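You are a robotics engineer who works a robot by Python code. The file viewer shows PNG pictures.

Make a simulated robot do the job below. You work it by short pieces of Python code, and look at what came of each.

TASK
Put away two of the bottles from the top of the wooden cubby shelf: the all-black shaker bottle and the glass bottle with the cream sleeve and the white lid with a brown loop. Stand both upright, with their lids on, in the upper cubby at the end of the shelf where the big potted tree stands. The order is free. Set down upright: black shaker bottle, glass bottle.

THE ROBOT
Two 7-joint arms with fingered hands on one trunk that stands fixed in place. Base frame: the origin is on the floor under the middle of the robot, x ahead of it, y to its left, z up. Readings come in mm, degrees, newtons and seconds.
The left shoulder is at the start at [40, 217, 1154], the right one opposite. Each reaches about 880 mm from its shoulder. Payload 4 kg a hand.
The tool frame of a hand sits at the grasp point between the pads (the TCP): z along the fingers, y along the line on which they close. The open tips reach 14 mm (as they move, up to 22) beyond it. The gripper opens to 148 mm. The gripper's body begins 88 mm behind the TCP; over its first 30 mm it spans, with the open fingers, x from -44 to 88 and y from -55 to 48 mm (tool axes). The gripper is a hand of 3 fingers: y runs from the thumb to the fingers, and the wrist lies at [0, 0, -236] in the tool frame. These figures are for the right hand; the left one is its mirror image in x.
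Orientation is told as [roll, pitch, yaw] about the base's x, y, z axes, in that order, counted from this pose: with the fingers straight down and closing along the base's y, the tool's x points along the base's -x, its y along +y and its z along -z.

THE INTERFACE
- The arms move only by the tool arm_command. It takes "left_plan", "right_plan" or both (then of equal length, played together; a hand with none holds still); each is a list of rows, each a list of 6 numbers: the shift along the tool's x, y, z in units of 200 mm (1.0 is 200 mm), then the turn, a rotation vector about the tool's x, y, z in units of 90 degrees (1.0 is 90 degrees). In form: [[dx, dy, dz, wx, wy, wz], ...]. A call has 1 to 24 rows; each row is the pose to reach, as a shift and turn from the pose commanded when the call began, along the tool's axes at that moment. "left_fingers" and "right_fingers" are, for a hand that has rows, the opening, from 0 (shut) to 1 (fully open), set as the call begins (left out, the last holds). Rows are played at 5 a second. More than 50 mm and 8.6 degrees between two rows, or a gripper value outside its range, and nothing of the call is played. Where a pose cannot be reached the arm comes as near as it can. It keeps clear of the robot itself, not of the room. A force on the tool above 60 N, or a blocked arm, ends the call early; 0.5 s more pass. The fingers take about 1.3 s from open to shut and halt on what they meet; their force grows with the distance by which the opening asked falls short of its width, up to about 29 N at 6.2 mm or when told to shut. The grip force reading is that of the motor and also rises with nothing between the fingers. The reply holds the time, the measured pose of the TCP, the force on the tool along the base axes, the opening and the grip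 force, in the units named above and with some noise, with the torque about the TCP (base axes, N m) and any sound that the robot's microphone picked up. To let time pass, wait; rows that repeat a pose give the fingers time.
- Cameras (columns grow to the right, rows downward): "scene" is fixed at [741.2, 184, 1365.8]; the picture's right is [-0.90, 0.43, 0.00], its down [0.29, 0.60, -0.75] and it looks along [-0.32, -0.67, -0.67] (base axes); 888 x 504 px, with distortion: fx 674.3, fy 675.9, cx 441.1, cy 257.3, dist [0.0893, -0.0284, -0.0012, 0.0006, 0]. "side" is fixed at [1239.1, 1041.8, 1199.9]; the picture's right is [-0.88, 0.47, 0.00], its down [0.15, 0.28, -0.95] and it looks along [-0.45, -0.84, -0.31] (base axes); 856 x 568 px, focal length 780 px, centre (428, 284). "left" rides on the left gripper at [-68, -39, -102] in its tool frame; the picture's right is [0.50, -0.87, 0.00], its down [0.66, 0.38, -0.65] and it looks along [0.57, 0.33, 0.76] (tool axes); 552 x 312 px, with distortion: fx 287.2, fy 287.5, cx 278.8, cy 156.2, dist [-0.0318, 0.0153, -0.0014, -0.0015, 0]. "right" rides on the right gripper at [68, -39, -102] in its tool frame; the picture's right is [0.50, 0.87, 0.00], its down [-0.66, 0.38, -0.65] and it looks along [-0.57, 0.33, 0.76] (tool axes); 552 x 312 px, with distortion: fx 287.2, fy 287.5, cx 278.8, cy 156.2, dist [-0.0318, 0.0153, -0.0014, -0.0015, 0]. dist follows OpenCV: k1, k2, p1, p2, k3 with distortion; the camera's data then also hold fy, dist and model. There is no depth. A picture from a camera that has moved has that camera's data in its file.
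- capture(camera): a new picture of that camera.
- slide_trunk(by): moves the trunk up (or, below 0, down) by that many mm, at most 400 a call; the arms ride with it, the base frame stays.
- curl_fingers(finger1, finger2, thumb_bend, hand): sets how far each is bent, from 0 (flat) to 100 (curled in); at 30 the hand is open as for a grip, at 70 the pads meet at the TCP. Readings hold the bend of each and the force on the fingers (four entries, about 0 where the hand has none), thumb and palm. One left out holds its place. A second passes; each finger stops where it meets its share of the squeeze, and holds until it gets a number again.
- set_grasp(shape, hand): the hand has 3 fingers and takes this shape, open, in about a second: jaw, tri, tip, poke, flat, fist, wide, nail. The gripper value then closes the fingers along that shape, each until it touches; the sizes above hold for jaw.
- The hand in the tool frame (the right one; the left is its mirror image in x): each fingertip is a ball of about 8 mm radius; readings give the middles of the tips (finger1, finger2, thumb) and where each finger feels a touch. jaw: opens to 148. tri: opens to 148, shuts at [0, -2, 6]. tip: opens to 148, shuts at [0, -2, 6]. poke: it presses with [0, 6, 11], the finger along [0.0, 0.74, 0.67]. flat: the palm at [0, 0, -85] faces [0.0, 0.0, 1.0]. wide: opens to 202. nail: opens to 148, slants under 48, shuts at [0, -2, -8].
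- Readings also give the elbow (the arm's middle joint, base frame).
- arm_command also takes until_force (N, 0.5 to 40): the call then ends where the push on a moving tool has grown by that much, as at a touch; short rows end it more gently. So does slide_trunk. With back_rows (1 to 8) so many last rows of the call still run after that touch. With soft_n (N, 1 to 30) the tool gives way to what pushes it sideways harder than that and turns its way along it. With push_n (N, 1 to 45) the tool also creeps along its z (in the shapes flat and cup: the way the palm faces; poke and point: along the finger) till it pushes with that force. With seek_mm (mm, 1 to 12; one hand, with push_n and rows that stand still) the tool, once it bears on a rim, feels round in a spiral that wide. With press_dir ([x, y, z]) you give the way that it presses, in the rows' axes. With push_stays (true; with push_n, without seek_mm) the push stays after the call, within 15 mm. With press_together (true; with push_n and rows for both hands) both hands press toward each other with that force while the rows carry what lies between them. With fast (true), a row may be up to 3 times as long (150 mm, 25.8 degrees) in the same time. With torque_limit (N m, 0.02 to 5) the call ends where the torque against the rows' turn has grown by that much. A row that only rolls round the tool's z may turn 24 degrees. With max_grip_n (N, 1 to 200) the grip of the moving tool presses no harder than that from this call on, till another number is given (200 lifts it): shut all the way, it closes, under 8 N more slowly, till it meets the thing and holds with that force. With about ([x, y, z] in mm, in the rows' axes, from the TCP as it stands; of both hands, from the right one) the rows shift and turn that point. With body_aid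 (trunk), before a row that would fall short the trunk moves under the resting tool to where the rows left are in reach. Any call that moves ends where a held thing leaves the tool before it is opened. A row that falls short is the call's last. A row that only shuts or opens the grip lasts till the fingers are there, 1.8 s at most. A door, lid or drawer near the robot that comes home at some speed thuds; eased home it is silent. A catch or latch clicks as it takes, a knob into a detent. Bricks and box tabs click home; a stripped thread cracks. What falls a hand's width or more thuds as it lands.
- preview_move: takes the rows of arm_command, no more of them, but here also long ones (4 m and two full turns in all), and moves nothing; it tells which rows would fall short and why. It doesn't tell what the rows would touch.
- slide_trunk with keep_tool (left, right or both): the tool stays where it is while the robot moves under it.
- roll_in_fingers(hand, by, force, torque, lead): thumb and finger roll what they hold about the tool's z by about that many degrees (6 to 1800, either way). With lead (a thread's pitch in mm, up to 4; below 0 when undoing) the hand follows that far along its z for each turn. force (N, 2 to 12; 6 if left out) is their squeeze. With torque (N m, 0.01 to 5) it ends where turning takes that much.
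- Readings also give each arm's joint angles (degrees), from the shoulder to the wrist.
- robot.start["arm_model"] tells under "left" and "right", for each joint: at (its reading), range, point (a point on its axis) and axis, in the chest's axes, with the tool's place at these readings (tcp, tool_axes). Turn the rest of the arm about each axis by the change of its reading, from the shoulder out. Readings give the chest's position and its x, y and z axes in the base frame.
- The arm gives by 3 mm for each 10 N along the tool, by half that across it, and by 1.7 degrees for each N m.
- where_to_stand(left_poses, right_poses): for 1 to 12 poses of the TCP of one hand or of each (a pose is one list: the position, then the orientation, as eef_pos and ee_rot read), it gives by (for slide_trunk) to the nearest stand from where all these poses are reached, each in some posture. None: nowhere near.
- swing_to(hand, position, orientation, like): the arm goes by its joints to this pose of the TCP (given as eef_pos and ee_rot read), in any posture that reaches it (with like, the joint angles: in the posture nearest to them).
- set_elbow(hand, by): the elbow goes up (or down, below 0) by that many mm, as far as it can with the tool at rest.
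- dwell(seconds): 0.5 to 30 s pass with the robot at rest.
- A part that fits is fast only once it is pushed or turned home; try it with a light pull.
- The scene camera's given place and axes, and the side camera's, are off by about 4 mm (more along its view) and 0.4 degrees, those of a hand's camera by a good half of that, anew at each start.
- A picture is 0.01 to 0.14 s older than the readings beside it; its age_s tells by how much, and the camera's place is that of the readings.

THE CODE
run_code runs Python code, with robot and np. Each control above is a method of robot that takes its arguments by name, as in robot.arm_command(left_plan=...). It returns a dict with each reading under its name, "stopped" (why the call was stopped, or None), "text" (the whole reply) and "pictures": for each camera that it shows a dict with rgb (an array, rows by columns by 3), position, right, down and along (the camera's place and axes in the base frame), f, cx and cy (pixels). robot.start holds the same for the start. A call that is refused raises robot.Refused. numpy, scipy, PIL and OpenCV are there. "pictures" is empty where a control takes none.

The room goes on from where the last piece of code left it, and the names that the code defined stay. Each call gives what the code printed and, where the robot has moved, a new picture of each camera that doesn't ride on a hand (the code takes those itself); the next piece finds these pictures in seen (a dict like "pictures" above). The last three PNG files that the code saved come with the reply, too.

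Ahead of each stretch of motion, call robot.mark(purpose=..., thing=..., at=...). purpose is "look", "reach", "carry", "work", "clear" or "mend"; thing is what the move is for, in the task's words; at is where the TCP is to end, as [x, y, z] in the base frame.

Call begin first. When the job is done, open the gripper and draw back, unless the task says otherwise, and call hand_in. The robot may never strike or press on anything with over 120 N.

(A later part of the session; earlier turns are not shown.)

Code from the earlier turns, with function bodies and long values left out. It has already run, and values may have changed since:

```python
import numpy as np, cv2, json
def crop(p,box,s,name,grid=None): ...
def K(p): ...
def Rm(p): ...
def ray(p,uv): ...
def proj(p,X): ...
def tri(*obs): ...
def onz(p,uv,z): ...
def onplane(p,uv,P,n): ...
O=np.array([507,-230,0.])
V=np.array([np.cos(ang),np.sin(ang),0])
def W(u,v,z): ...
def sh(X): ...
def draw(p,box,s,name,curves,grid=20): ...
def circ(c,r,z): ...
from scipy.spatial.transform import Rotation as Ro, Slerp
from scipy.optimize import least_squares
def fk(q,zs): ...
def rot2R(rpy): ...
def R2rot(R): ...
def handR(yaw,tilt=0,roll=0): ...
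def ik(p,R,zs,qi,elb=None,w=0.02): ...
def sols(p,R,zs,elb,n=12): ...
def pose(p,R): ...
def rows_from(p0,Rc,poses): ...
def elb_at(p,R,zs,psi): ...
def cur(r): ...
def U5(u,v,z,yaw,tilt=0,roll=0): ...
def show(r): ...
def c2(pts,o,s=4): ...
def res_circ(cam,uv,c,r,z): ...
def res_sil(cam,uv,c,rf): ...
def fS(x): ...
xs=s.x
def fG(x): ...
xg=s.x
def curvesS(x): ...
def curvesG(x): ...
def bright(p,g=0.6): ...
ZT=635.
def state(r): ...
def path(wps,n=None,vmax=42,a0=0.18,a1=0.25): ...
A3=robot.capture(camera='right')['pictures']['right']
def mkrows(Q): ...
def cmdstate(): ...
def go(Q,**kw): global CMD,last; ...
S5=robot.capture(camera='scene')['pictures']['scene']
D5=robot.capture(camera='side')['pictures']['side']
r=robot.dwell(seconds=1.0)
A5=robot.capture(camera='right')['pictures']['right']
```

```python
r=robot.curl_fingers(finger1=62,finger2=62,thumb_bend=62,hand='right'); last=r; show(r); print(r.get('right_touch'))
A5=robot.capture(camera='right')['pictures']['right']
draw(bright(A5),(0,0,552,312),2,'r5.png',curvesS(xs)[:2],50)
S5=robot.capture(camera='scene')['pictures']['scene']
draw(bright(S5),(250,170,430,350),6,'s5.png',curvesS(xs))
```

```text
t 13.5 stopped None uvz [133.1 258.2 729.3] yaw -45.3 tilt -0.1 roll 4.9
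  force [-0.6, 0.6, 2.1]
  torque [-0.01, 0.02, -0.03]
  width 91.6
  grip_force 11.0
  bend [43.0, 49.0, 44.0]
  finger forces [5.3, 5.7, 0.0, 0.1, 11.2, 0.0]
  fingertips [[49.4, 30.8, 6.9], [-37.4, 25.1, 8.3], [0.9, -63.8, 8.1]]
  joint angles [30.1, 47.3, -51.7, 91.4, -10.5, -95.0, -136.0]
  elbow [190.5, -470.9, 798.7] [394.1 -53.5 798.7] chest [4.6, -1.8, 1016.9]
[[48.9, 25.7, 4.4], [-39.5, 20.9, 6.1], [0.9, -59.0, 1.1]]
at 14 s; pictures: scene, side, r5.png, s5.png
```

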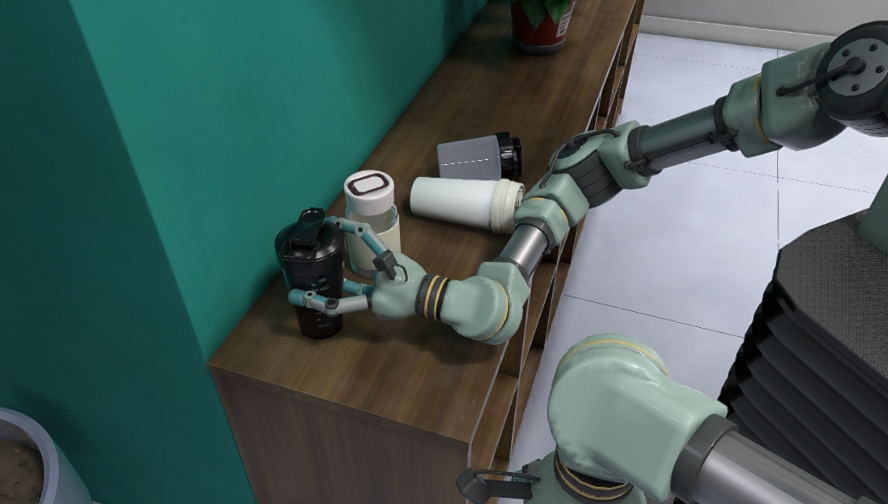

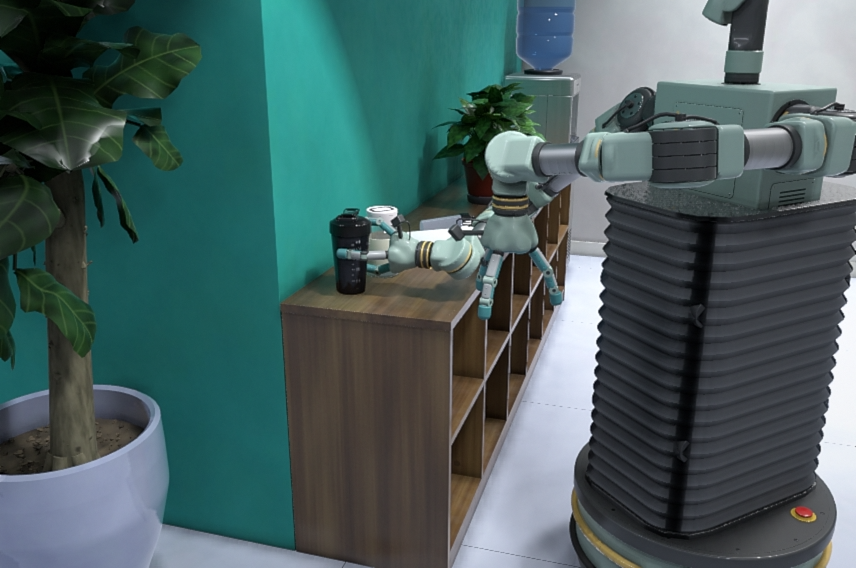

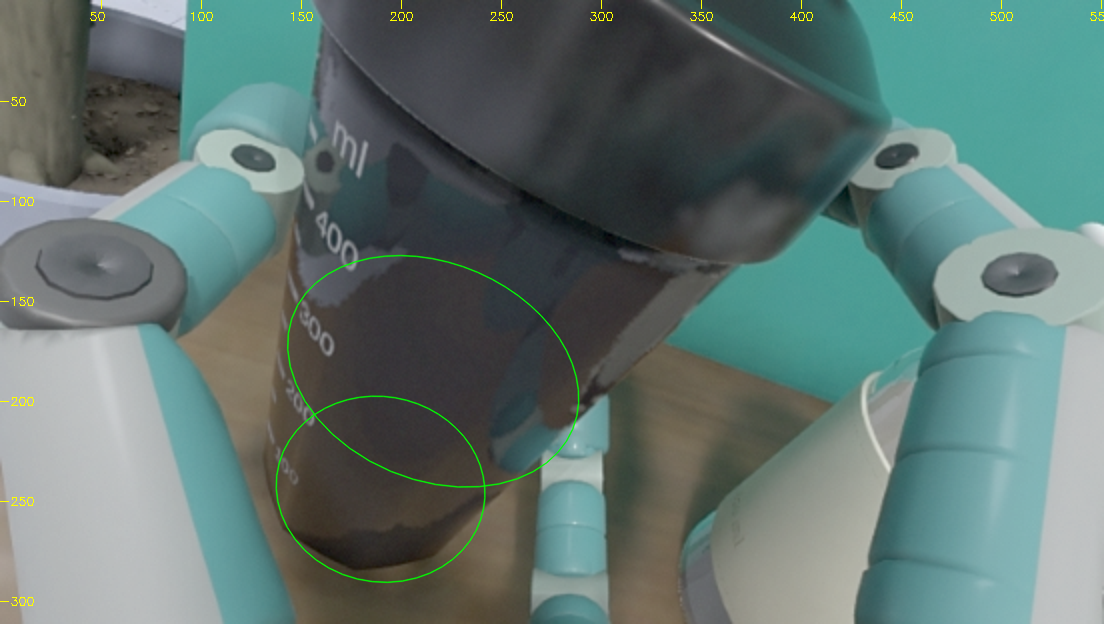

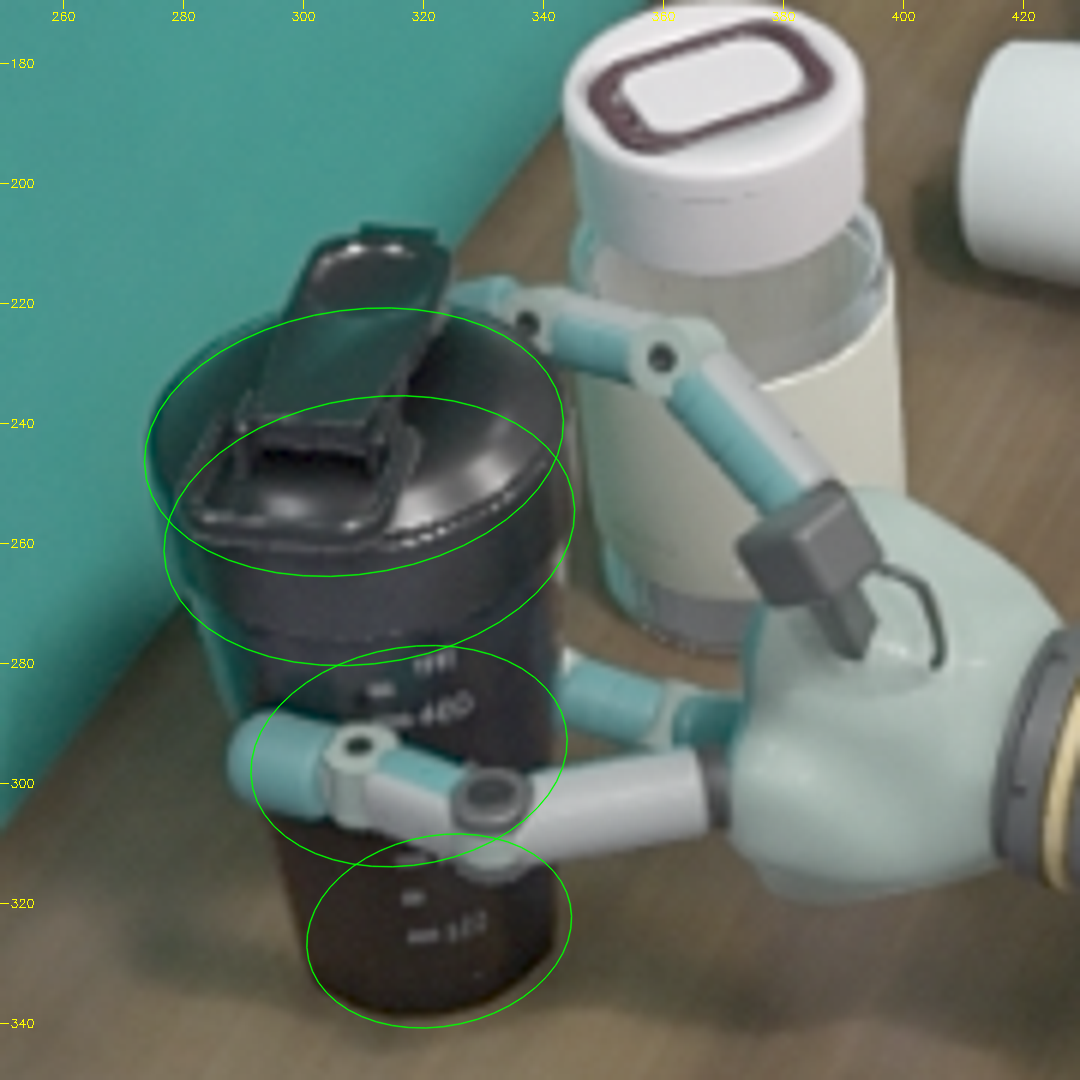

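```python
s0=cmdstate(); print(s0)
Q=path([s0,[132.5,254,744,-45,0,5],[135,200,754,-44,0,4.5],[148,80,754,-31,0,4],[160,-20,748,-17,0,4],[165,-60,726,-11,0,4],[165,-73,670,-10,0,4],[165,-73,550,-10,0,4],[165,-68,492,-10,0,4]],vmax=40,a0=0.22,a1=0.22); print(Q)
pv=robot.preview_move(right_plan=mkrows(Q))['text']; print(pv)
if pv.startswith('every row'):
    robot.mark(purpose='carry',thing='black shaker bottle',at=[float(x) for x in W(*Q[-1][:3])])
    r=go(Q); print(r.get('right_touch'))
    A6=robot.capture(camera='right')['pictures']['right']
    def cubby(zf=368,zc=616,u0=12,u1=314,dv=365):
        def seg(a,b): return np.array([W(*(np.array(a)+(np.array(b)-np.array(a))*t)) for t in np.linspace(0,1,30)])
        return [seg(a,b) for a,b in [((u0,0,zf),(u1,0,zf)),((u1,0,zf),(u1,dv,zf)),((u0,0,zf),(u0,dv,zf)),((u0,dv,zf),(u1,dv,zf)),((u1,0,zf),(u1,0,zc)),((u0,0,zf),(u0,0,zc))]]
    def vis(p,Cs,col=(255,255,0)):
        out=[]
        for C in Cs:
            Xc=(C-p['position'])@Rm(p).T; m=(Xc[:,2]>10)&(np.hypot(Xc[:,0],Xc[:,1])<1.3*Xc[:,2])
            if m.sum()>1: out.append((C[m],col))
        return out
    draw(bright(A6,0.8),(0,0,552,312),2,'r6.png',vis(A6,cubby()),50)
    crop(A6,(0,0,552,312),2,'r6b.png',50)
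```

```text
[132.5 258.6 728.3 -45.   -0.1   5.1]
[[132.5 255.  742.7 -45.   -0.    5. ]
 [133.1 235.1 750.6 -44.8   0.    4.8]
 [134.6 206.8 753.8 -44.2   0.    4.5]
 [137.3 171.6 754.  -42.3   0.    4.3]
 [141.5 133.4 754.  -38.2   0.    4.1]
 [146.2  95.3 754.  -33.    0.    4. ]
 [150.6  57.2 753.7 -28.1   0.    4. ]
 [155.2  19.1 751.8 -22.7   0.    4. ]
 [159.9 -18.8 748.1 -17.2   0.    4. ]
 [164.5 -53.4 733.3 -11.8   0.    4. ]
 [165.  -69.4 699.2 -10.3   0.    4. ]
 [165.  -73.  661.  -10.    0.    4. ]
 [165.  -73.  622.6 -10.    0.    4. ]
 [165.  -73.  584.2 -10.    0.    4. ]
 [165.  -73.  549.5 -10.    0.    4. ]
 [165.  -71.5 522.5 -10.    0.    4. ]
 [165.  -69.3 503.4 -10.    0.    4. ]
 [165.  -68.  492.  -10.    0.    4. ]]
every row is in reach
right fingertips at the last pose, as now bent (base frame): [[343.0, -334.0, 540.0], [346.0, -322.0, 454.0], [360.0, -237.0, 498.0]]
t 17.6 stopped None uvz [164.1 -68.2 493.3] yaw -9.9 tilt -0.2 roll 4.1
  force [-0.1, 0.6, -1.8]
  torque [-0.03, -0.01, 0.01]
  width 91.1
  grip_force 11.0
  bend [44.0, 49.0, 44.0]
  finger forces [6.2, 5.3, 0.0, 0.1, 11.3, 0.1]
  fingertips [[47.6, 31.1, 7.6], [-39.4, 25.7, 7.9], [0.9, -63.8, 8.1]]
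  joint angles [-1.3, 38.0, -74.4, 81.9, -55.6, -99.5, -100.0]
  elbow [41.0, -421.2, 711.6] [ 464.7 -194.3  711.6] chest [5.1, -1.3, 1018.0]
[[47.5, 26.2, 4.5], [-38.9, 19.4, 6.5], [0.7, -59.2, 0.9]]
at 18 s; pictures: scene, side, r6.png, r6b.png
```

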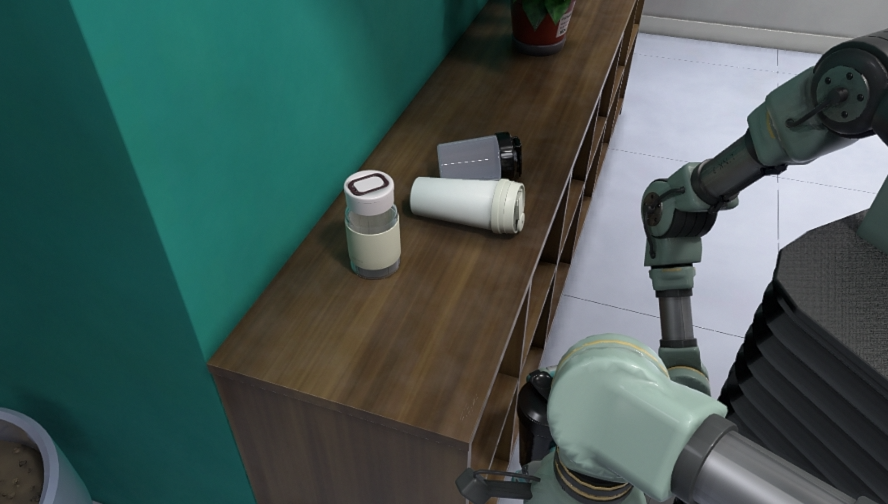

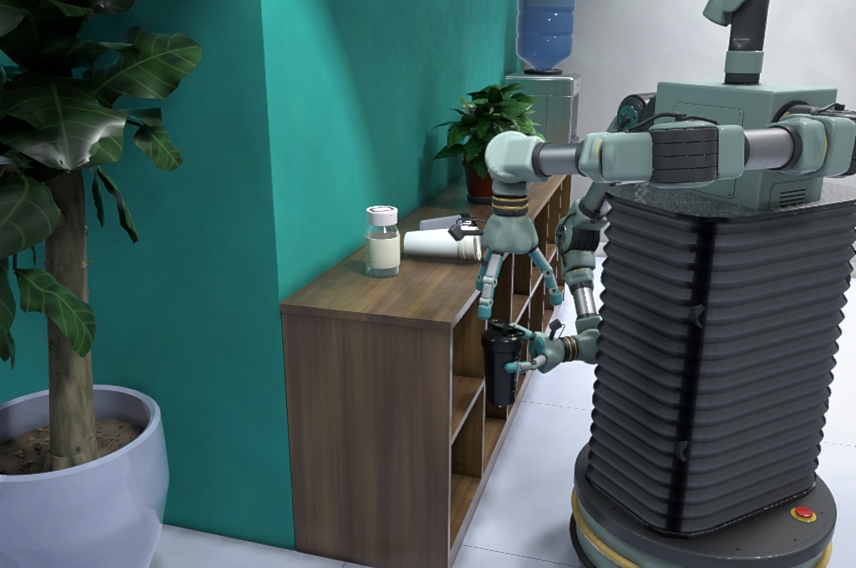

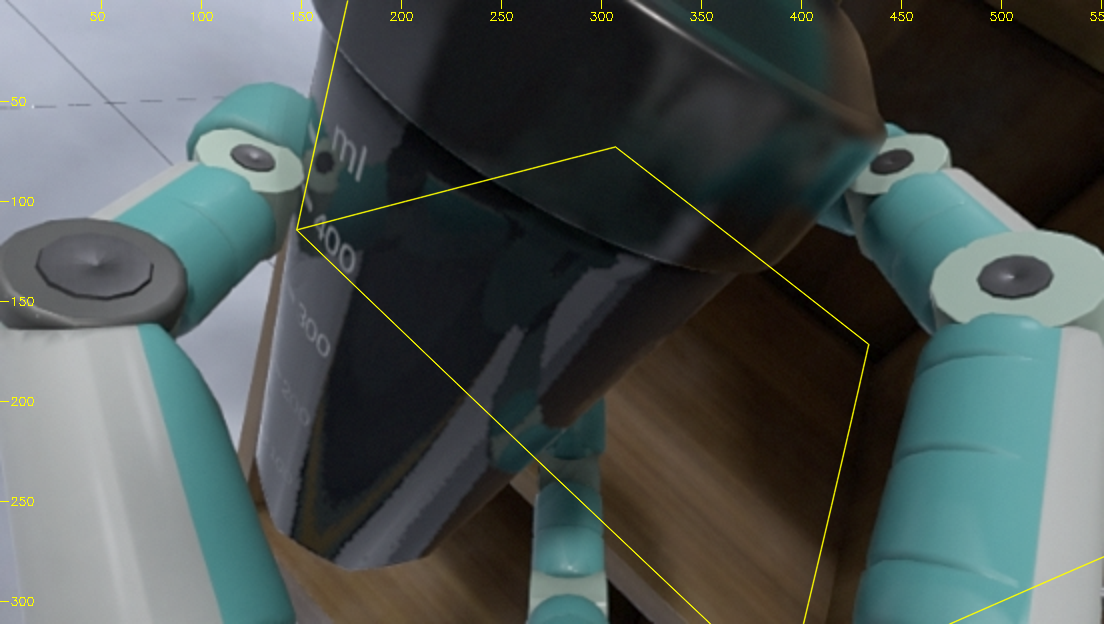

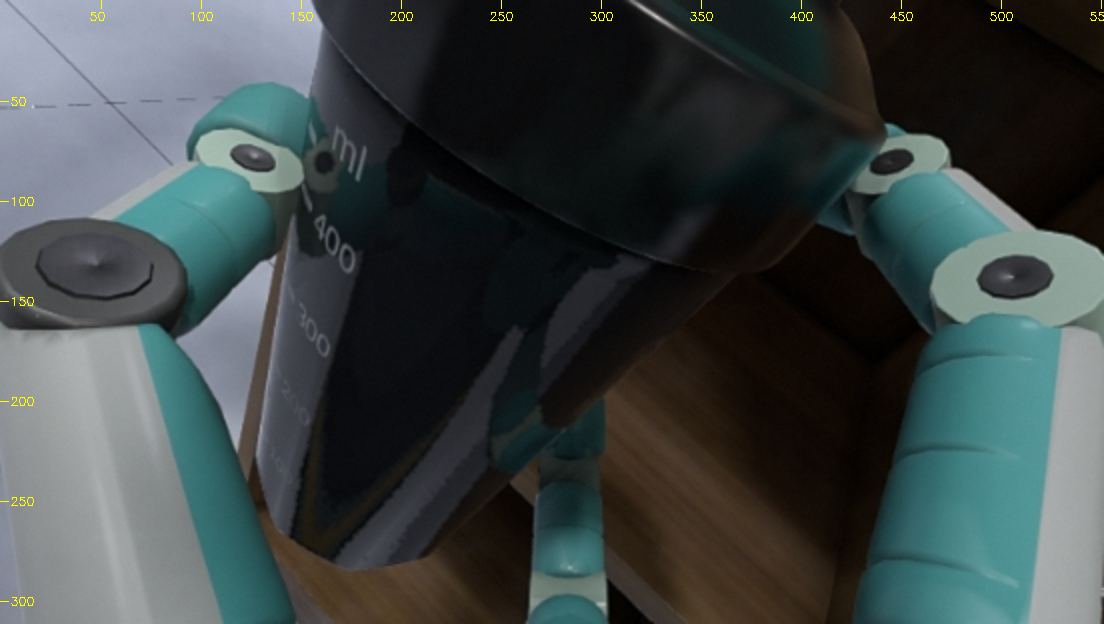

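```python
crop(bright(A6,0.45),(230,130,470,312),5,'r6c.png',20)
crop(bright(A6,0.5),(100,0,460,312),3,'r6d.png',20)
D6=robot.capture(camera='side')['pictures']['side']
draw(bright(D6,0.7),(430,290,580,460),7,'d6.png',vis(D6,[c for i,c in enumerate(cubby()) if i in (0,4,5)]))
```

```text
at 18 s; pictures: r6c.png, r6d.png, d6.png
```

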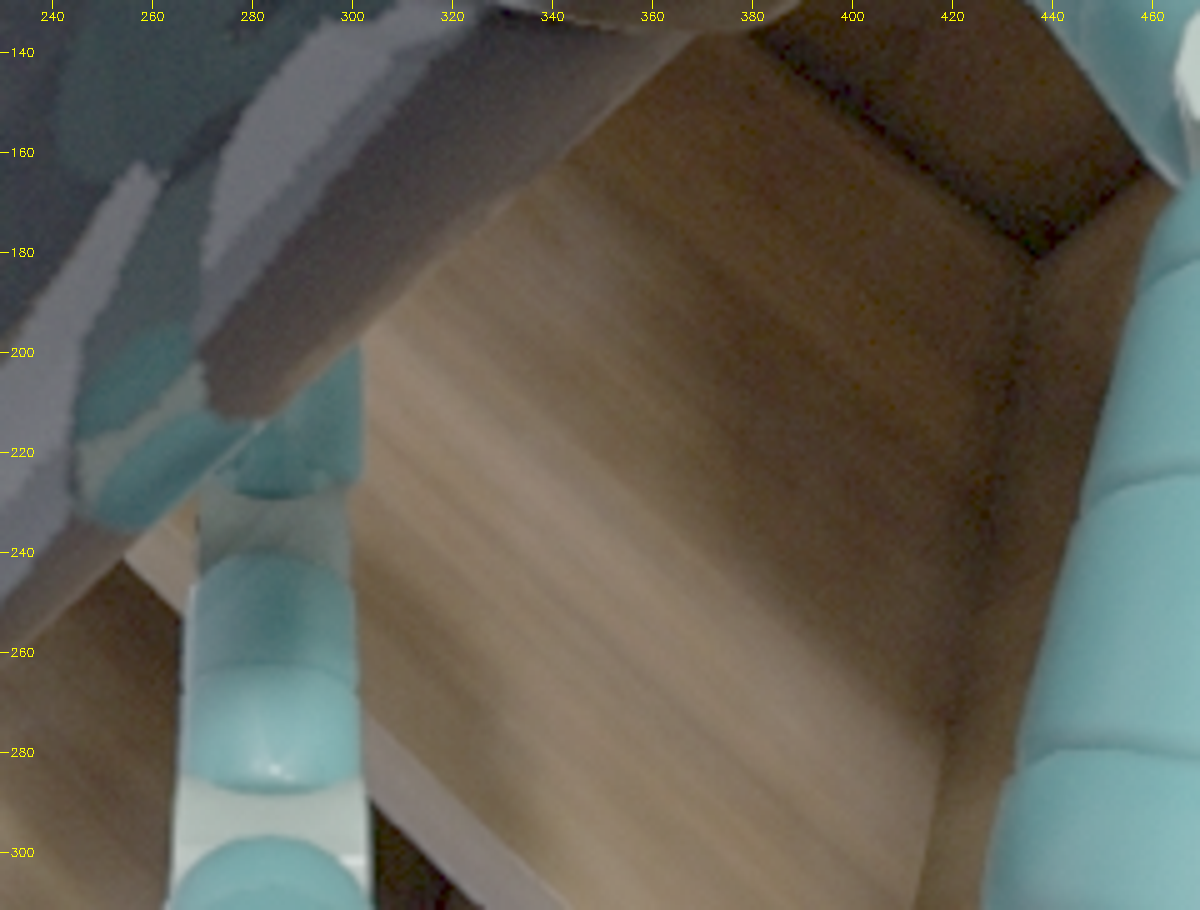

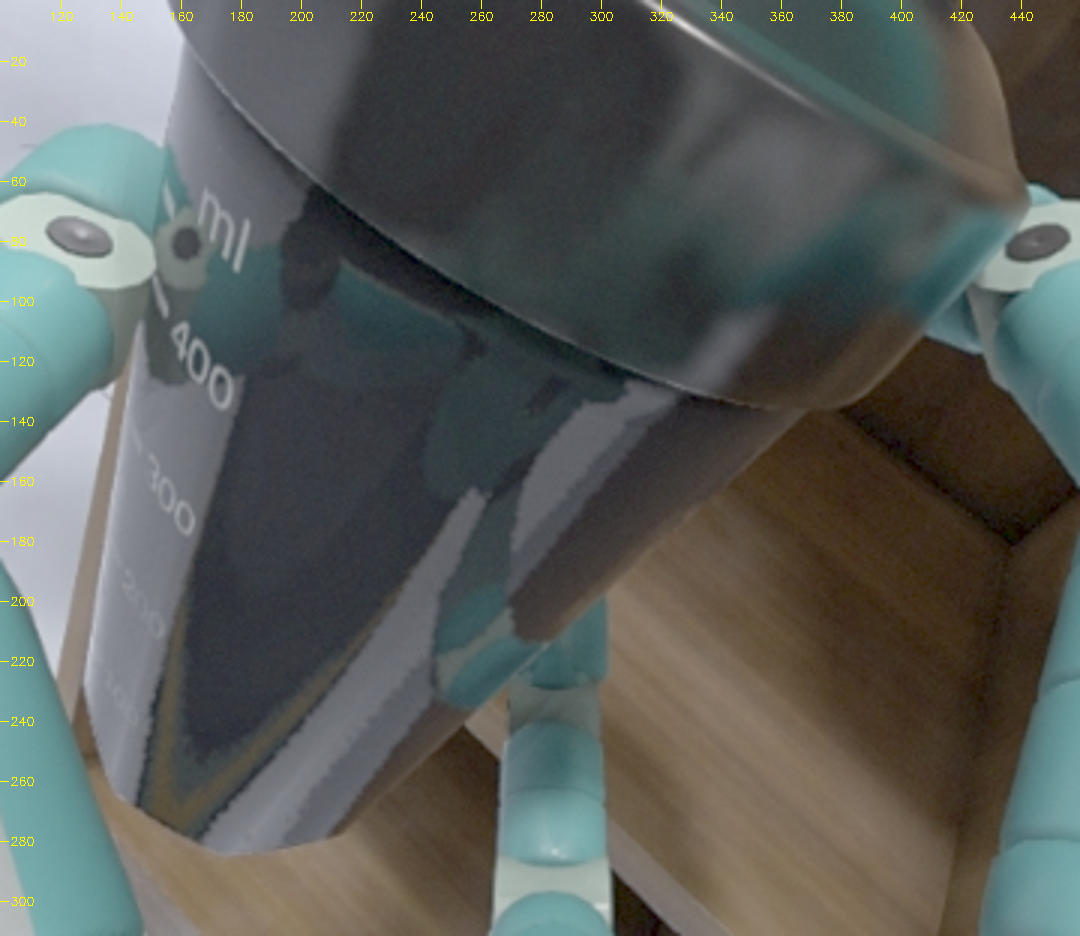

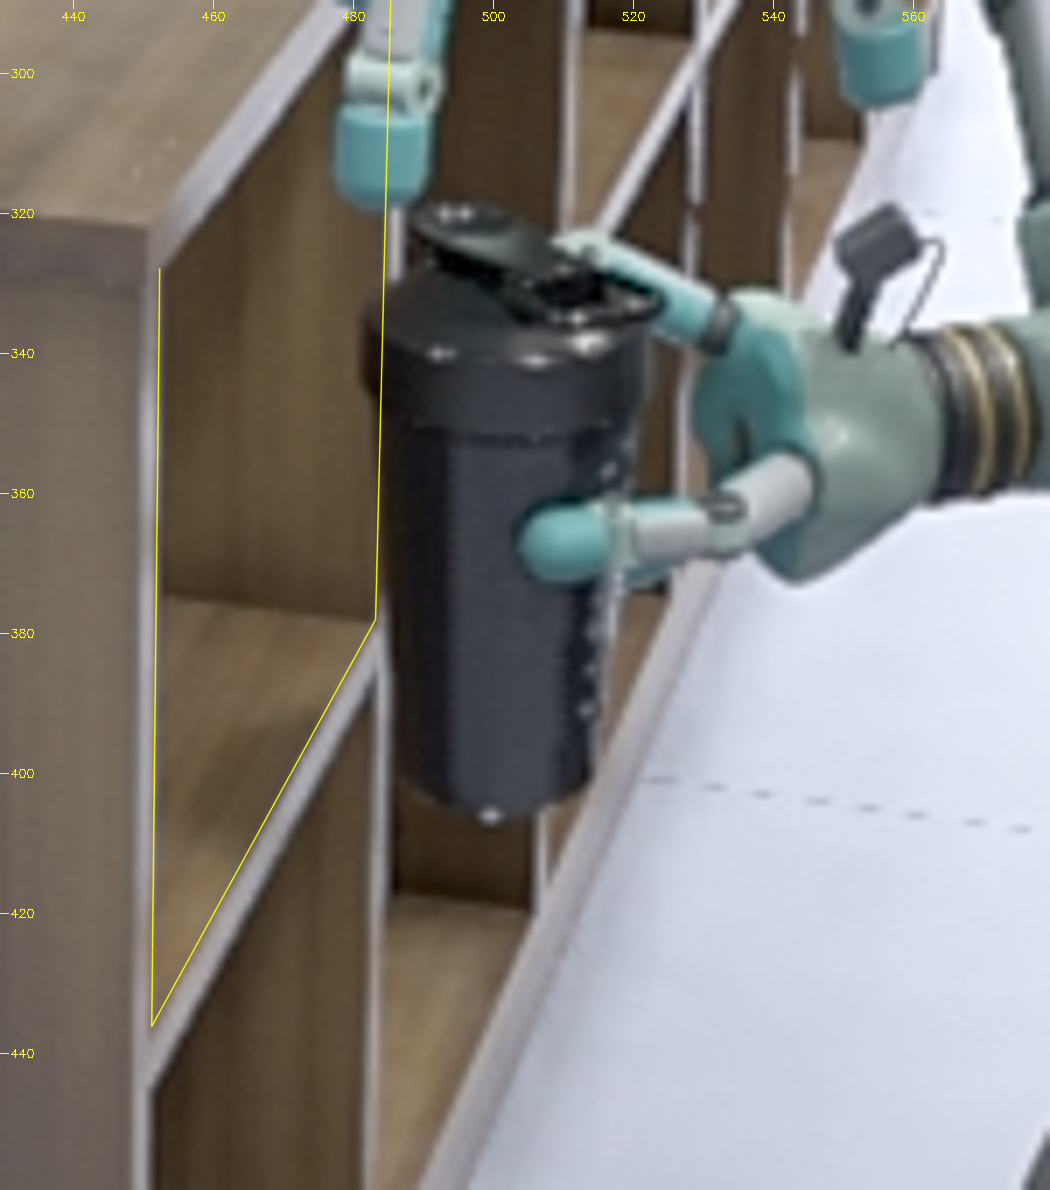

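```python
for z in (345,350,355,360,368):
    print(z,[sh(onz(A6,uv,z))[:2] for uv in [(259.5,233.5),(302.5,271.9),(343.5,310.5),(436.5,182.5),(418.5,277.5),(412.5,309.5)]])
print('end wall outer edge',[sh(onplane(A6,uv,O,V)) for uv in [(136,131),(119.5,218)]])
for v in (0,-3,-6):
    print(v,[sh(onplane(D6,uv,O+v*V,V)) for uv in [(451.5,438),(483,377.8),(452.5,328.5),(450.5,322)]])
# shaker pose in tool frame
def fit_held(cam,r,sil,rims,rf,x0):
    p,R=cur(r); ct=dict(cam); ct['position']=R.T@(cam['position']-p)
    for k in ('right','down','along'): ct[k]=R.T@cam[k]
    def tf(x):
        Rb=Ro.from_euler('zy',x[3:5],degrees=True).as_matrix()@np.array([[0,0,1.],[0,-1,0],[1,0,0]])
        cb=dict(ct); cb['position']=Rb.T@(ct['position']-x[:3])
        for k in ('right','down','along'): cb[k]=Rb.T@ct[k]
        return cb,Rb
    def f(x):
        cb,_=tf(x); c=np.zeros(2)
        return np.array([res_sil(cb,uv,c,rf) for uv in sil]+[res_circ(cb,uv,c,r_,z_) for uv,r_,z_ in rims])
    s=least_squares(f,x0,diff_step=None,x_scale=[1,1,1,.5,.5],jac='3-point')
    cb,Rb=tf(s.x); ax=R@Rb[:,2]
    print('base in tool',s.x,'rms %.2f'%np.sqrt((s.fun**2).mean()),'axis in tool',Rb[:,2].round(3).tolist(),'lean deg %.1f'%np.degrees(np.arccos(ax[2])))
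    return s.x,Rb
rfS=lambda z:31.7+0.077*(z-2)
o=(100,0)
sil=c2([(183,50),(163,170),(140,330),(112,520),(88,680),(800,412),(700,500),(560,630),(430,750),(355,815)],o,3)
rims=[(uv,44.7,132.7) for uv in c2([(190,50),(260,138),(380,245),(500,315),(620,370),(740,405)],o,3)]+[(uv,44.2,158.4) for uv in c2([(660,10),(760,75),(860,130)],o,3)]
xh,Rb=fit_held(A6,last,sil,rims,rfS,[-93,-24,0,-5,0.1])
# reference: same fit on the picture before closing
o=(0,0)
sil3=c2([(315,40),(300,190),(290,330),(279,490),(730,260),(650,345),(590,410),(500,505)],o,2)
rims3=[(uv,44.7,132.7) for uv in c2([(330,45),(400,115),(500,180),(600,225),(700,250)],o,2)]+[(uv,44.2,158.4) for uv in c2([(690,8),(760,48),(820,78)],o,2)]
xh0,Rb0=fit_held(A3,{'right_eef_pos':W(131.8,259.6,727.6),'right_ee_rot':R2rot(handR(-45.2,-0.2,5.0))},sil3,rims3,rfS,[-93,-8,0,-5,0.1])
```

```text
345 [array([172.7,   9.1]), array([226.2,  11.5]), array([275.3,  11.9]), array([338.4, 390.9]), array([339.3, 124.4]), array([339.7,  75.5])]
350 [array([173.2,   5. ]), array([225.5,   7.3]), array([273.4,   7.7]), array([335.2, 378.1]), array([336. , 117.6]), array([336.4,  69.9])]
355 [array([173.7,   0.8]), array([224.7,   3.1]), array([271.6,   3.5]), array([331.9, 365.3]), array([332.7, 110.9]), array([333.1,  64.3])]
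360 [array([174.2,  -3.3]), array([224.,  -1.]), array([269.7,  -0.7]), array([328.6, 352.5]), array([329.4, 104.1]), array([329.7,  58.6])]
368 [array([175. ,  -9.9]), array([222.9,  -7.7]), array([266.8,  -7.4]), array([323.4, 331.9]), array([324.1,  93.3]), array([324.5,  49.6])]
end wall outer edge [array([  0.9,  -0. , 335.6]), array([  1.3,  -0. , 167.3])]
0 [array([ 15.5,   0. , 361.4]), array([313. ,  -0. , 368.9]), array([ 14.1,  -0. , 613.6]), array([ -2. ,   0. , 633.8])]
-3 [array([  4.2,  -3. , 368. ]), array([299.4,  -3. , 375.4]), array([  2.9,  -3. , 618.2]), array([-13.1,  -3. , 638.2])]
-6 [array([ -7.1,  -6. , 374.6]), array([285.8,  -6. , 381.9]), array([ -8.4,  -6. , 622.8]), array([-24.3,  -6. , 642.7])]
base in tool [-96.  -14.6   1.8  -1.6   0. ] rms 0.53 axis in tool [1.0, -0.028, -0.001] lean deg 2.5
base in tool [-96.   -7.1   0.6  -5.   -0.8] rms 0.47 axis in tool [0.996, -0.088, 0.014] lean deg 0.6
at 18 s; pictures: none, as the robot has not moved
```

```python
ZF=358.
s0=cmdstate()
Q=path([s0,[152,-10,480,-14,0,2.8],[136,60,472,-20,0,1.6],[127,108,465,-24.5,0,1.5],[126,117,459,-25,0,1.5]],vmax=32,a0=0.25,a1=0.45); print(Q)
Qd=np.array([[126,117,z,-25,0,1.5] for z in np.arange(456.5,443,-2.5)])
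pv=robot.preview_move(right_plan=mkrows(np.r_[Q,Qd]))['text']; print(pv)
if pv.startswith('every row'):
    robot.mark(purpose='carry',thing='black shaker bottle',at=[float(x) for x in W(126,117,451)])
    r=go(Q)
    if not r['stopped']:
        r=go(Qd,until_force=2.5); print(r.get('right_touch'))
    A7=robot.capture(camera='right')['pictures']['right']
    CB=cubby(358,614,13,330,357)
    draw(bright(A7,0.55),(0,0,552,312),2,'r7.png',vis(A7,CB),50)
```

```text
[[162.2 -55.3 488.9 -10.8  -0.    3.7]
 [157.4 -33.8 484.2 -12.3  -0.    3.3]
 [151.1  -5.9 479.4 -14.3   0.    2.7]
 [144.4  22.5 476.1 -16.7   0.    2.1]
 [137.9  50.9 473.1 -19.2   0.    1.7]
 [132.6  76.3 470.2 -21.6   0.    1.5]
 [128.8  96.1 467.7 -23.6   0.    1.5]
 [126.7 110.  464.2 -24.6   0.    1.5]
 [126.  117.  459.  -25.    0.    1.5]]
every row is in reach
right fingertips at the last pose, as now bent (base frame): [[494.0, -434.0, 492.0], [498.0, -427.0, 406.0], [534.0, -347.0, 447.0]]
t 19.9 stopped None uvz [124.9 116.9 458.8] yaw -24.8 tilt 0.2 roll 1.5
  force [0.1, 0.3, -1.4]
  torque [-0.02, 0.03, -0.01]
  width 91.0
  grip_force 11.4
  bend [44.0, 49.0, 44.0]
  finger forces [6.2, 5.3, 0.1, 0.0, 11.4, 0.0]
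  fingertips [[47.6, 31.1, 7.6], [-39.4, 25.7, 7.9], [0.9, -63.8, 8.1]]
  joint angles [16.9, 28.0, -70.4, 48.8, -48.3, -84.1, -96.2]
  elbow [143.1, -362.8, 699.0] [ 351.2 -163.4  699. ] chest [4.6, -1.0, 1016.3]
t 21.5 stopped stopped in row 6 (right hand): the force on the tool changed by as much as was asked; the commanded pose now lies on the row's line, as far along as the tool got uvz [126.1 117.  452.2] yaw -24.8 tilt 0.2 roll 1.5
  force [0.4, -0.6, -0.2]
  torque [0.02, -0.03, 0.02]
  width 91.1
  grip_force 11.2
  bend [44.0, 49.0, 44.0]
  finger forces [5.9, 5.8, 0.1, 0.0, 11.5, 0.0]
  fingertips [[47.6, 31.1, 7.6], [-39.4, 25.7, 7.9], [0.9, -63.8, 8.1]]
  joint angles [17.3, 26.1, -70.7, 44.4, -49.4, -83.6, -93.6]
  elbow [149.6, -353.3, 695.3] [ 339.9 -165.5  695.3] chest [4.4, -0.9, 1016.3]
[[47.5, 26.0, 5.2], [-39.1, 19.1, 5.8], [0.9, -58.5, 1.1]]
at 21 s; pictures: scene, side, r7.png
```

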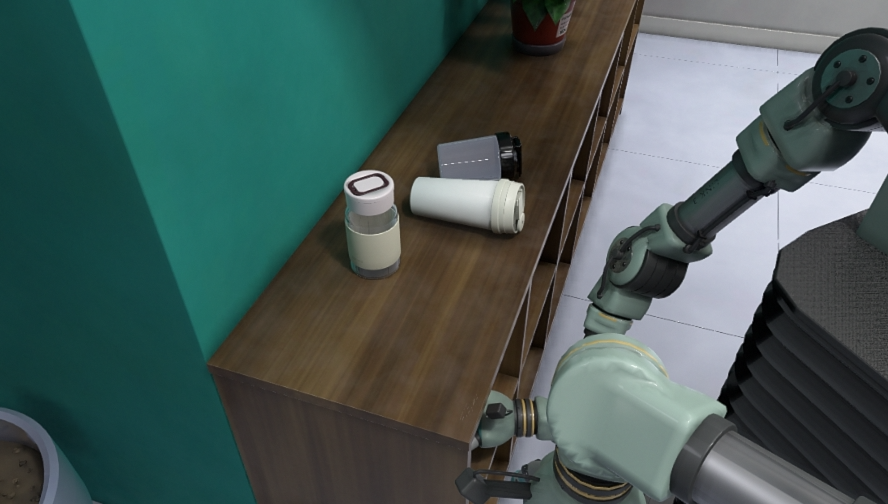

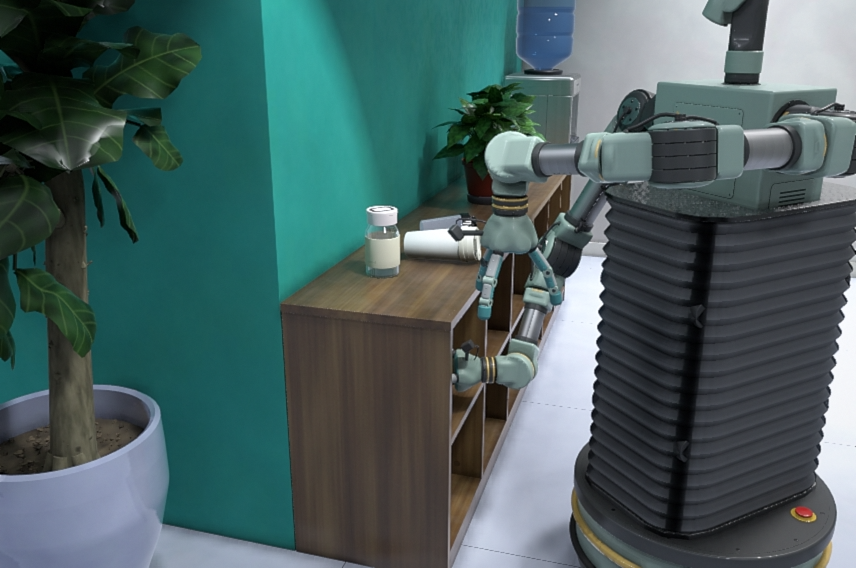

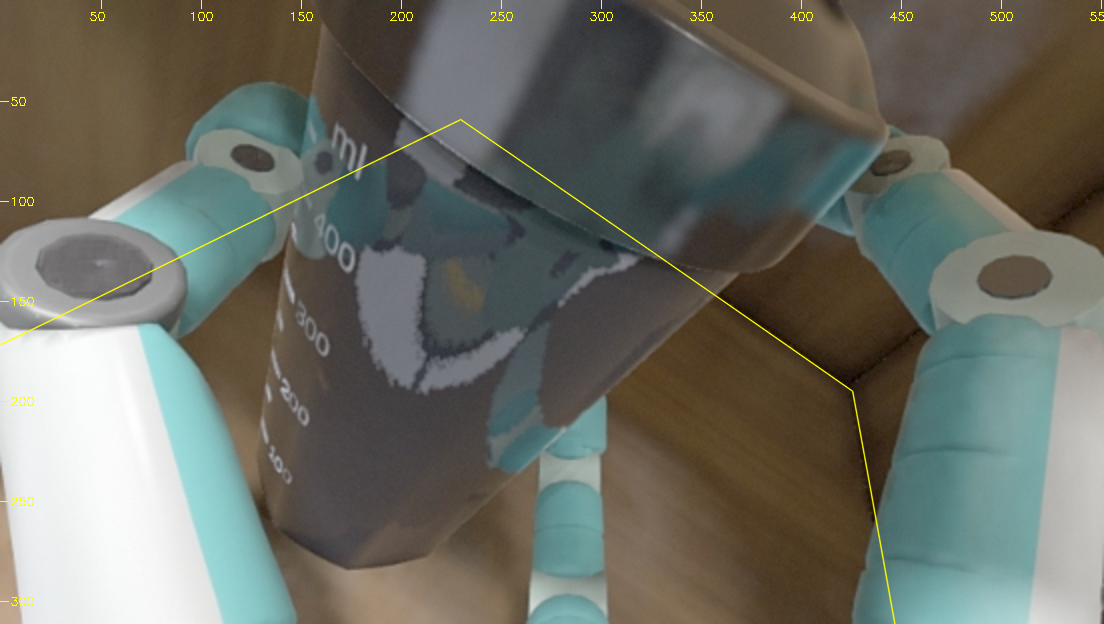

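```python
robot.mark(purpose='clear',thing='black shaker bottle',at=[float(x) for x in W(175,-40,465)])
r=robot.arm_command(right_plan=[[0,0,0,0,0,0]],right_fingers=1.0); last=r; show(r)
A8=robot.capture(camera='right')['pictures']['right']
draw(bright(A8,0.55),(0,0,552,312),2,'r8.png',vis(A8,CB),50)
```

```text
t 22.9 stopped None uvz [126.3 117.  452.2] yaw -24.8 tilt 0.2 roll 1.5
  force [-0.3, 0.2, 0.3]
  torque [-0.01, -0.01, 0.01]
  width 147.7
  grip_force 0.1
  bend [30.0, 30.0, 30.0]
  finger forces [0.1, 0.1, 0.0, 0.0, 0.0, 0.1]
  fingertips [[71.7, 41.0, 6.0], [-71.0, 40.9, 6.2], [-0.1, -83.2, 6.4]]
  joint angles [17.3, 26.2, -70.7, 44.5, -49.4, -83.6, -93.7]
  elbow [151.8, -350.0, 695.5] [ 336.  -166.3  695.5] chest [4.4, -0.8, 1016.3]
at 23 s; pictures: scene, side, r8.png
```

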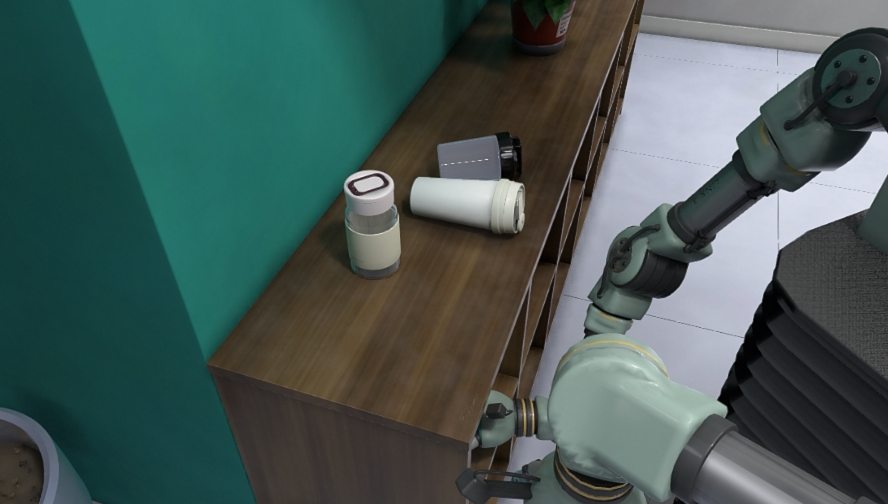

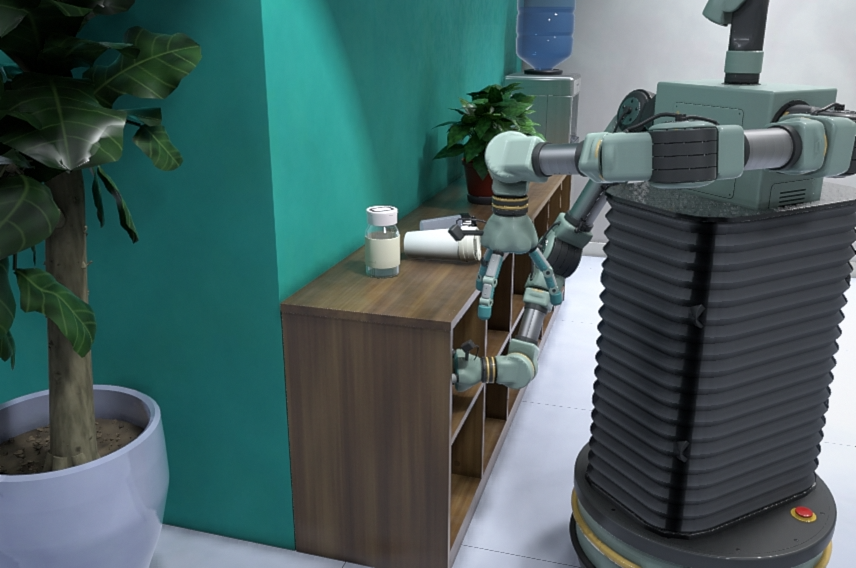

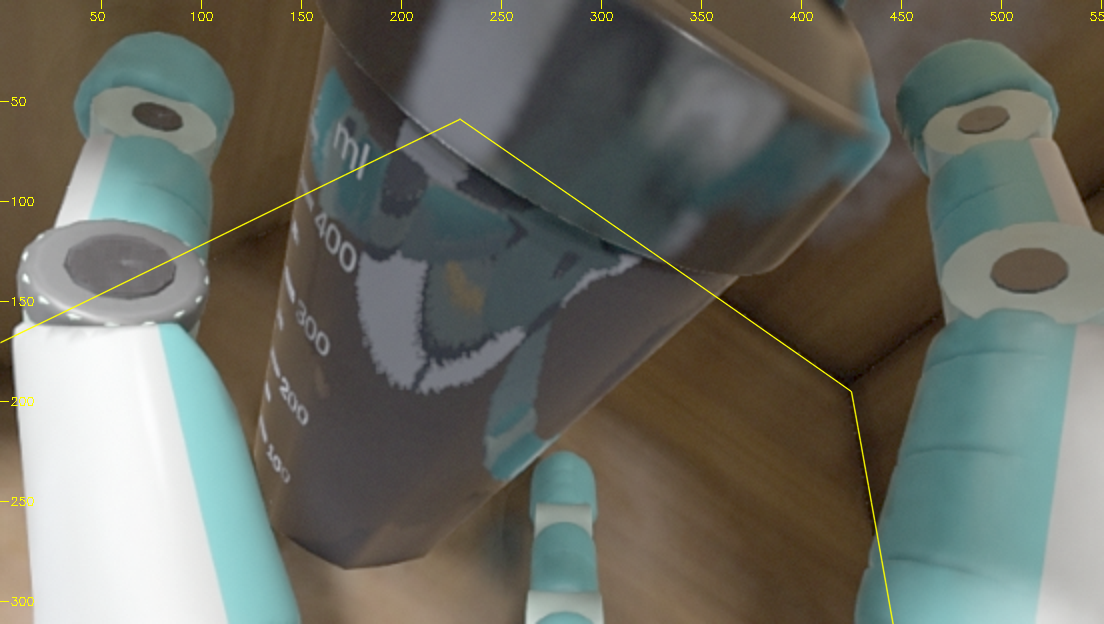

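```python
CMD=cur(last); s0=cmdstate(); print(s0)
Q=path([s0,[136,96,452.5,-24.8,0,1.5],[151,58,455,-24,0,1],[170,0,463,-20,0,0],[187,-55,482,-15,0,-1]],vmax=40,a0=0.35,a1=0.15); print(Q)
pv=robot.preview_move(right_plan=mkrows(Q))['text']; print(pv)
if pv.startswith('every row'):
    robot.mark(purpose='clear',thing='black shaker bottle',at=[float(x) for x in W(*Q[-1][:3])])
    r=go(Q)
    A9=robot.capture(camera='right')['pictures']['right']
    cs=W(111.5,110.5,0)[:2]; xs2=np.array([*cs,360,31.7,7.7,44.7,491,516.5])
    draw(bright(A9,0.55),(0,0,552,312),2,'r9.png',vis(A9,CB)+curvesS(xs2),50)
```

```text
[126.3 117.  452.2 -24.8   0.2   1.5]
[[133.9 100.9 452.4 -24.8   0.    1.5]
 [145.5  72.8 453.8 -24.4   0.    1.2]
 [158.1  37.2 457.1 -22.9   0.    0.7]
 [169.6   1.4 462.7 -20.1   0.    0. ]
 [180.5 -33.5 472.9 -17.1   0.   -0.6]
 [187.  -55.  482.  -15.    0.   -1. ]]
every row is in reach
right fingertips at the last pose, as now bent (base frame): [[332.0, -362.0, 554.0], [332.0, -365.0, 412.0], [364.0, -244.0, 481.0]]
t 24.6 stopped None uvz [185.5 -56.5 481.2] yaw -15.5 tilt -0.1 roll -0.8
  force [0.2, -0.5, 0.6]
  torque [-0.01, -0.02, -0.01]
  width 147.7
  grip_force 0.0
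  bend [30.0, 30.0, 30.0]
  finger forces [0.1, 0.1, 0.0, 0.1, 0.0, 0.0]
  fingertips [[71.7, 41.0, 6.0], [-71.0, 40.9, 6.2], [-0.1, -83.2, 6.4]]
  joint angles [-3.3, 36.2, -70.7, 78.1, -53.6, -101.3, -102.2]
  elbow [32.4, -409.4, 707.6] [ 462.4 -208.7  707.6] chest [4.3, -1.6, 1016.7]
at 25 s; pictures: scene, side, r9.png
```

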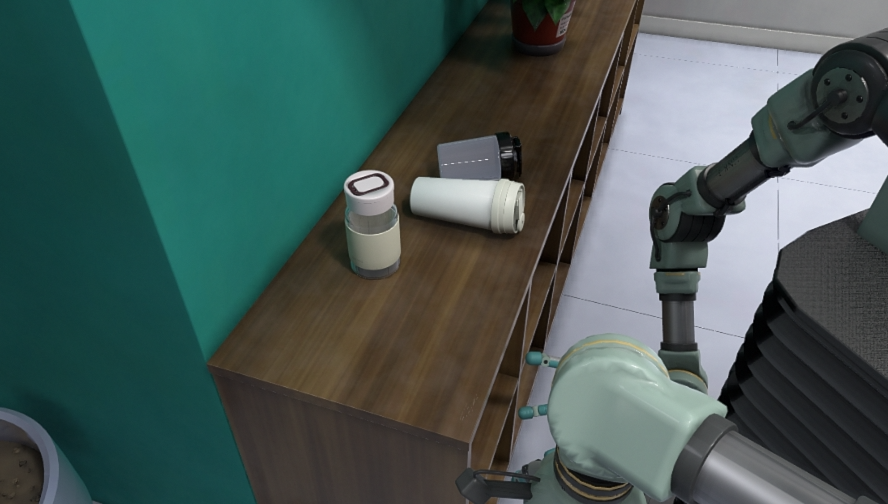

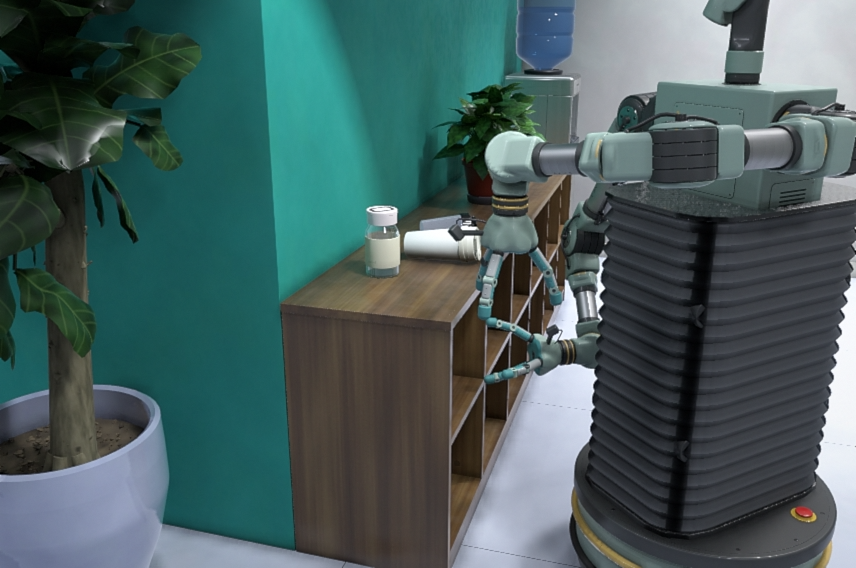

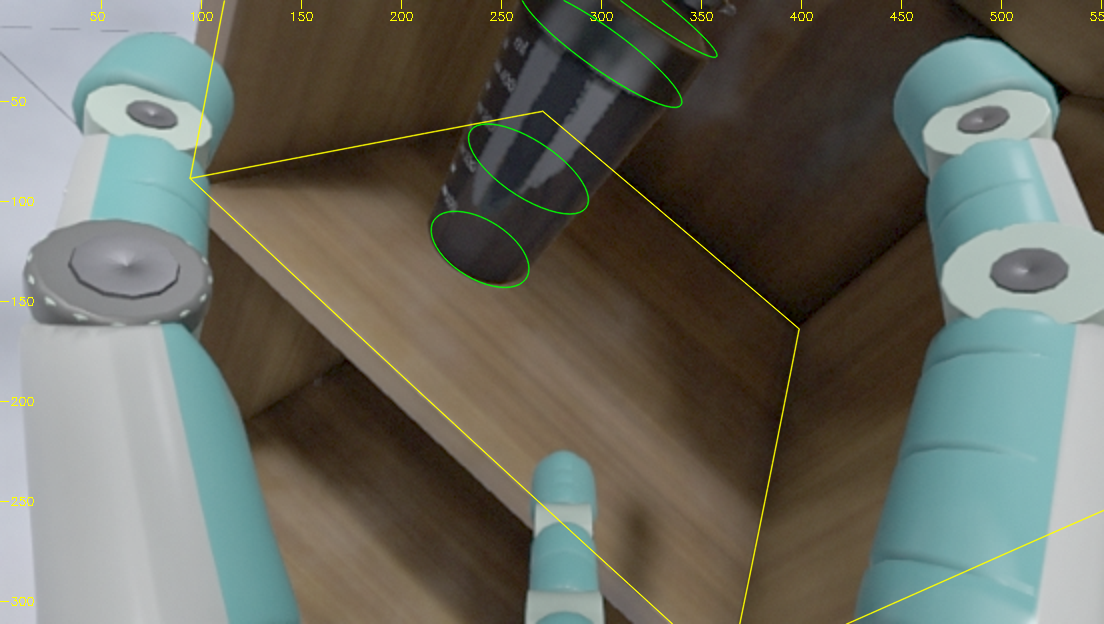

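```python
s0=cmdstate()
goal=[275.6,238.5,ZT+90.5,-45,0,-2.8]
Q=path([s0,[192,-70,530,-14.5,0,-1.3],[200,-75,630,-15,0,-1.8],[210,-68,705,-16,0,-2.2],[225,-38,738,-20,0,-2.5],[252,40,743,-30,0,-2.8],[272,120,735,-41,0,-2.8],[275.6,185,727,-45,0,-2.8],goal],vmax=40,a0=0.15,a1=0.38); print(Q)
pv=robot.preview_move(right_plan=mkrows(Q))['text']; print(pv)
if pv.startswith('every row'):
    robot.mark(purpose='reach',thing='glass bottle',at=[float(x) for x in W(*Q[-1][:3])])
    r=go(Q,max_grip_n=25)
    A10=robot.capture(camera='right')['pictures']['right']
    draw(bright(A10,0.9),(0,0,552,312),2,'r10.png',vis(A10,[c for c,_ in curvesG(xg)],(255,0,0)),50)
    S10=robot.capture(camera='scene')['pictures']['scene']
    crop(S10,(300,120,600,340),4,'s10.png',20)
```

```text
[[188.7 -61.3 497.6 -14.8  -0.   -1.1]
 [191.4 -69.1 523.4 -14.5  -0.   -1.3]
 [194.4 -72.5 559.9 -14.6   0.   -1.5]
 [197.3 -74.5 598.9 -14.8   0.   -1.6]
 [200.8 -74.9 637.9 -15.1   0.   -1.8]
 [205.1 -72.4 676.8 -15.4   0.   -2. ]
 [212.6 -64.4 714.2 -16.5   0.   -2.3]
 [225.2 -37.5 738.1 -20.1   0.   -2.5]
 [239.   -1.  741.7 -24.7   0.   -2.7]
 [250.9  36.3 743.  -29.5   0.   -2.8]
 [262.3  73.7 740.8 -35.1   0.   -2.8]
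 [270.8 110.  736.2 -40.    0.   -2.8]
 [273.9 142.6 731.9 -42.9   0.   -2.8]
 [275.4 170.7 728.1 -44.7   0.   -2.8]
 [275.6 194.5 726.6 -45.    0.   -2.8]
 [275.6 213.7 725.9 -45.    0.   -2.8]
 [275.6 228.4 725.6 -45.    0.   -2.8]
 [275.6 238.5 725.5 -45.    0.   -2.8]]
every row is in reach
right fingertips at the last pose, as now bent (base frame): [[457.0, -624.0, 799.0], [453.0, -629.0, 657.0], [543.0, -539.0, 722.0]]
t 28.9 stopped None uvz [275.2 238.  725.7] yaw -45.3 tilt -0.0 roll -2.8
  force [0.6, 0.6, -0.6]
  torque [-0.02, 0.0, -0.01]
  width 147.7
  grip_force 0.1
  bend [30.0, 30.0, 30.0]
  finger forces [0.1, 0.0, 0.0, 0.0, 0.0, 0.0]
  fingertips [[71.7, 41.0, 6.0], [-71.0, 40.9, 6.2], [-0.1, -83.2, 6.4]]
  joint angles [10.4, 65.7, -45.6, 104.3, -10.2, -95.8, -129.8]
  elbow [92.3, -541.6, 857.1] [513.6 -72.9 857.1] chest [4.6, -2.1, 1017.5]
at 29 s; pictures: scene, side, r10.png, s10.png
```

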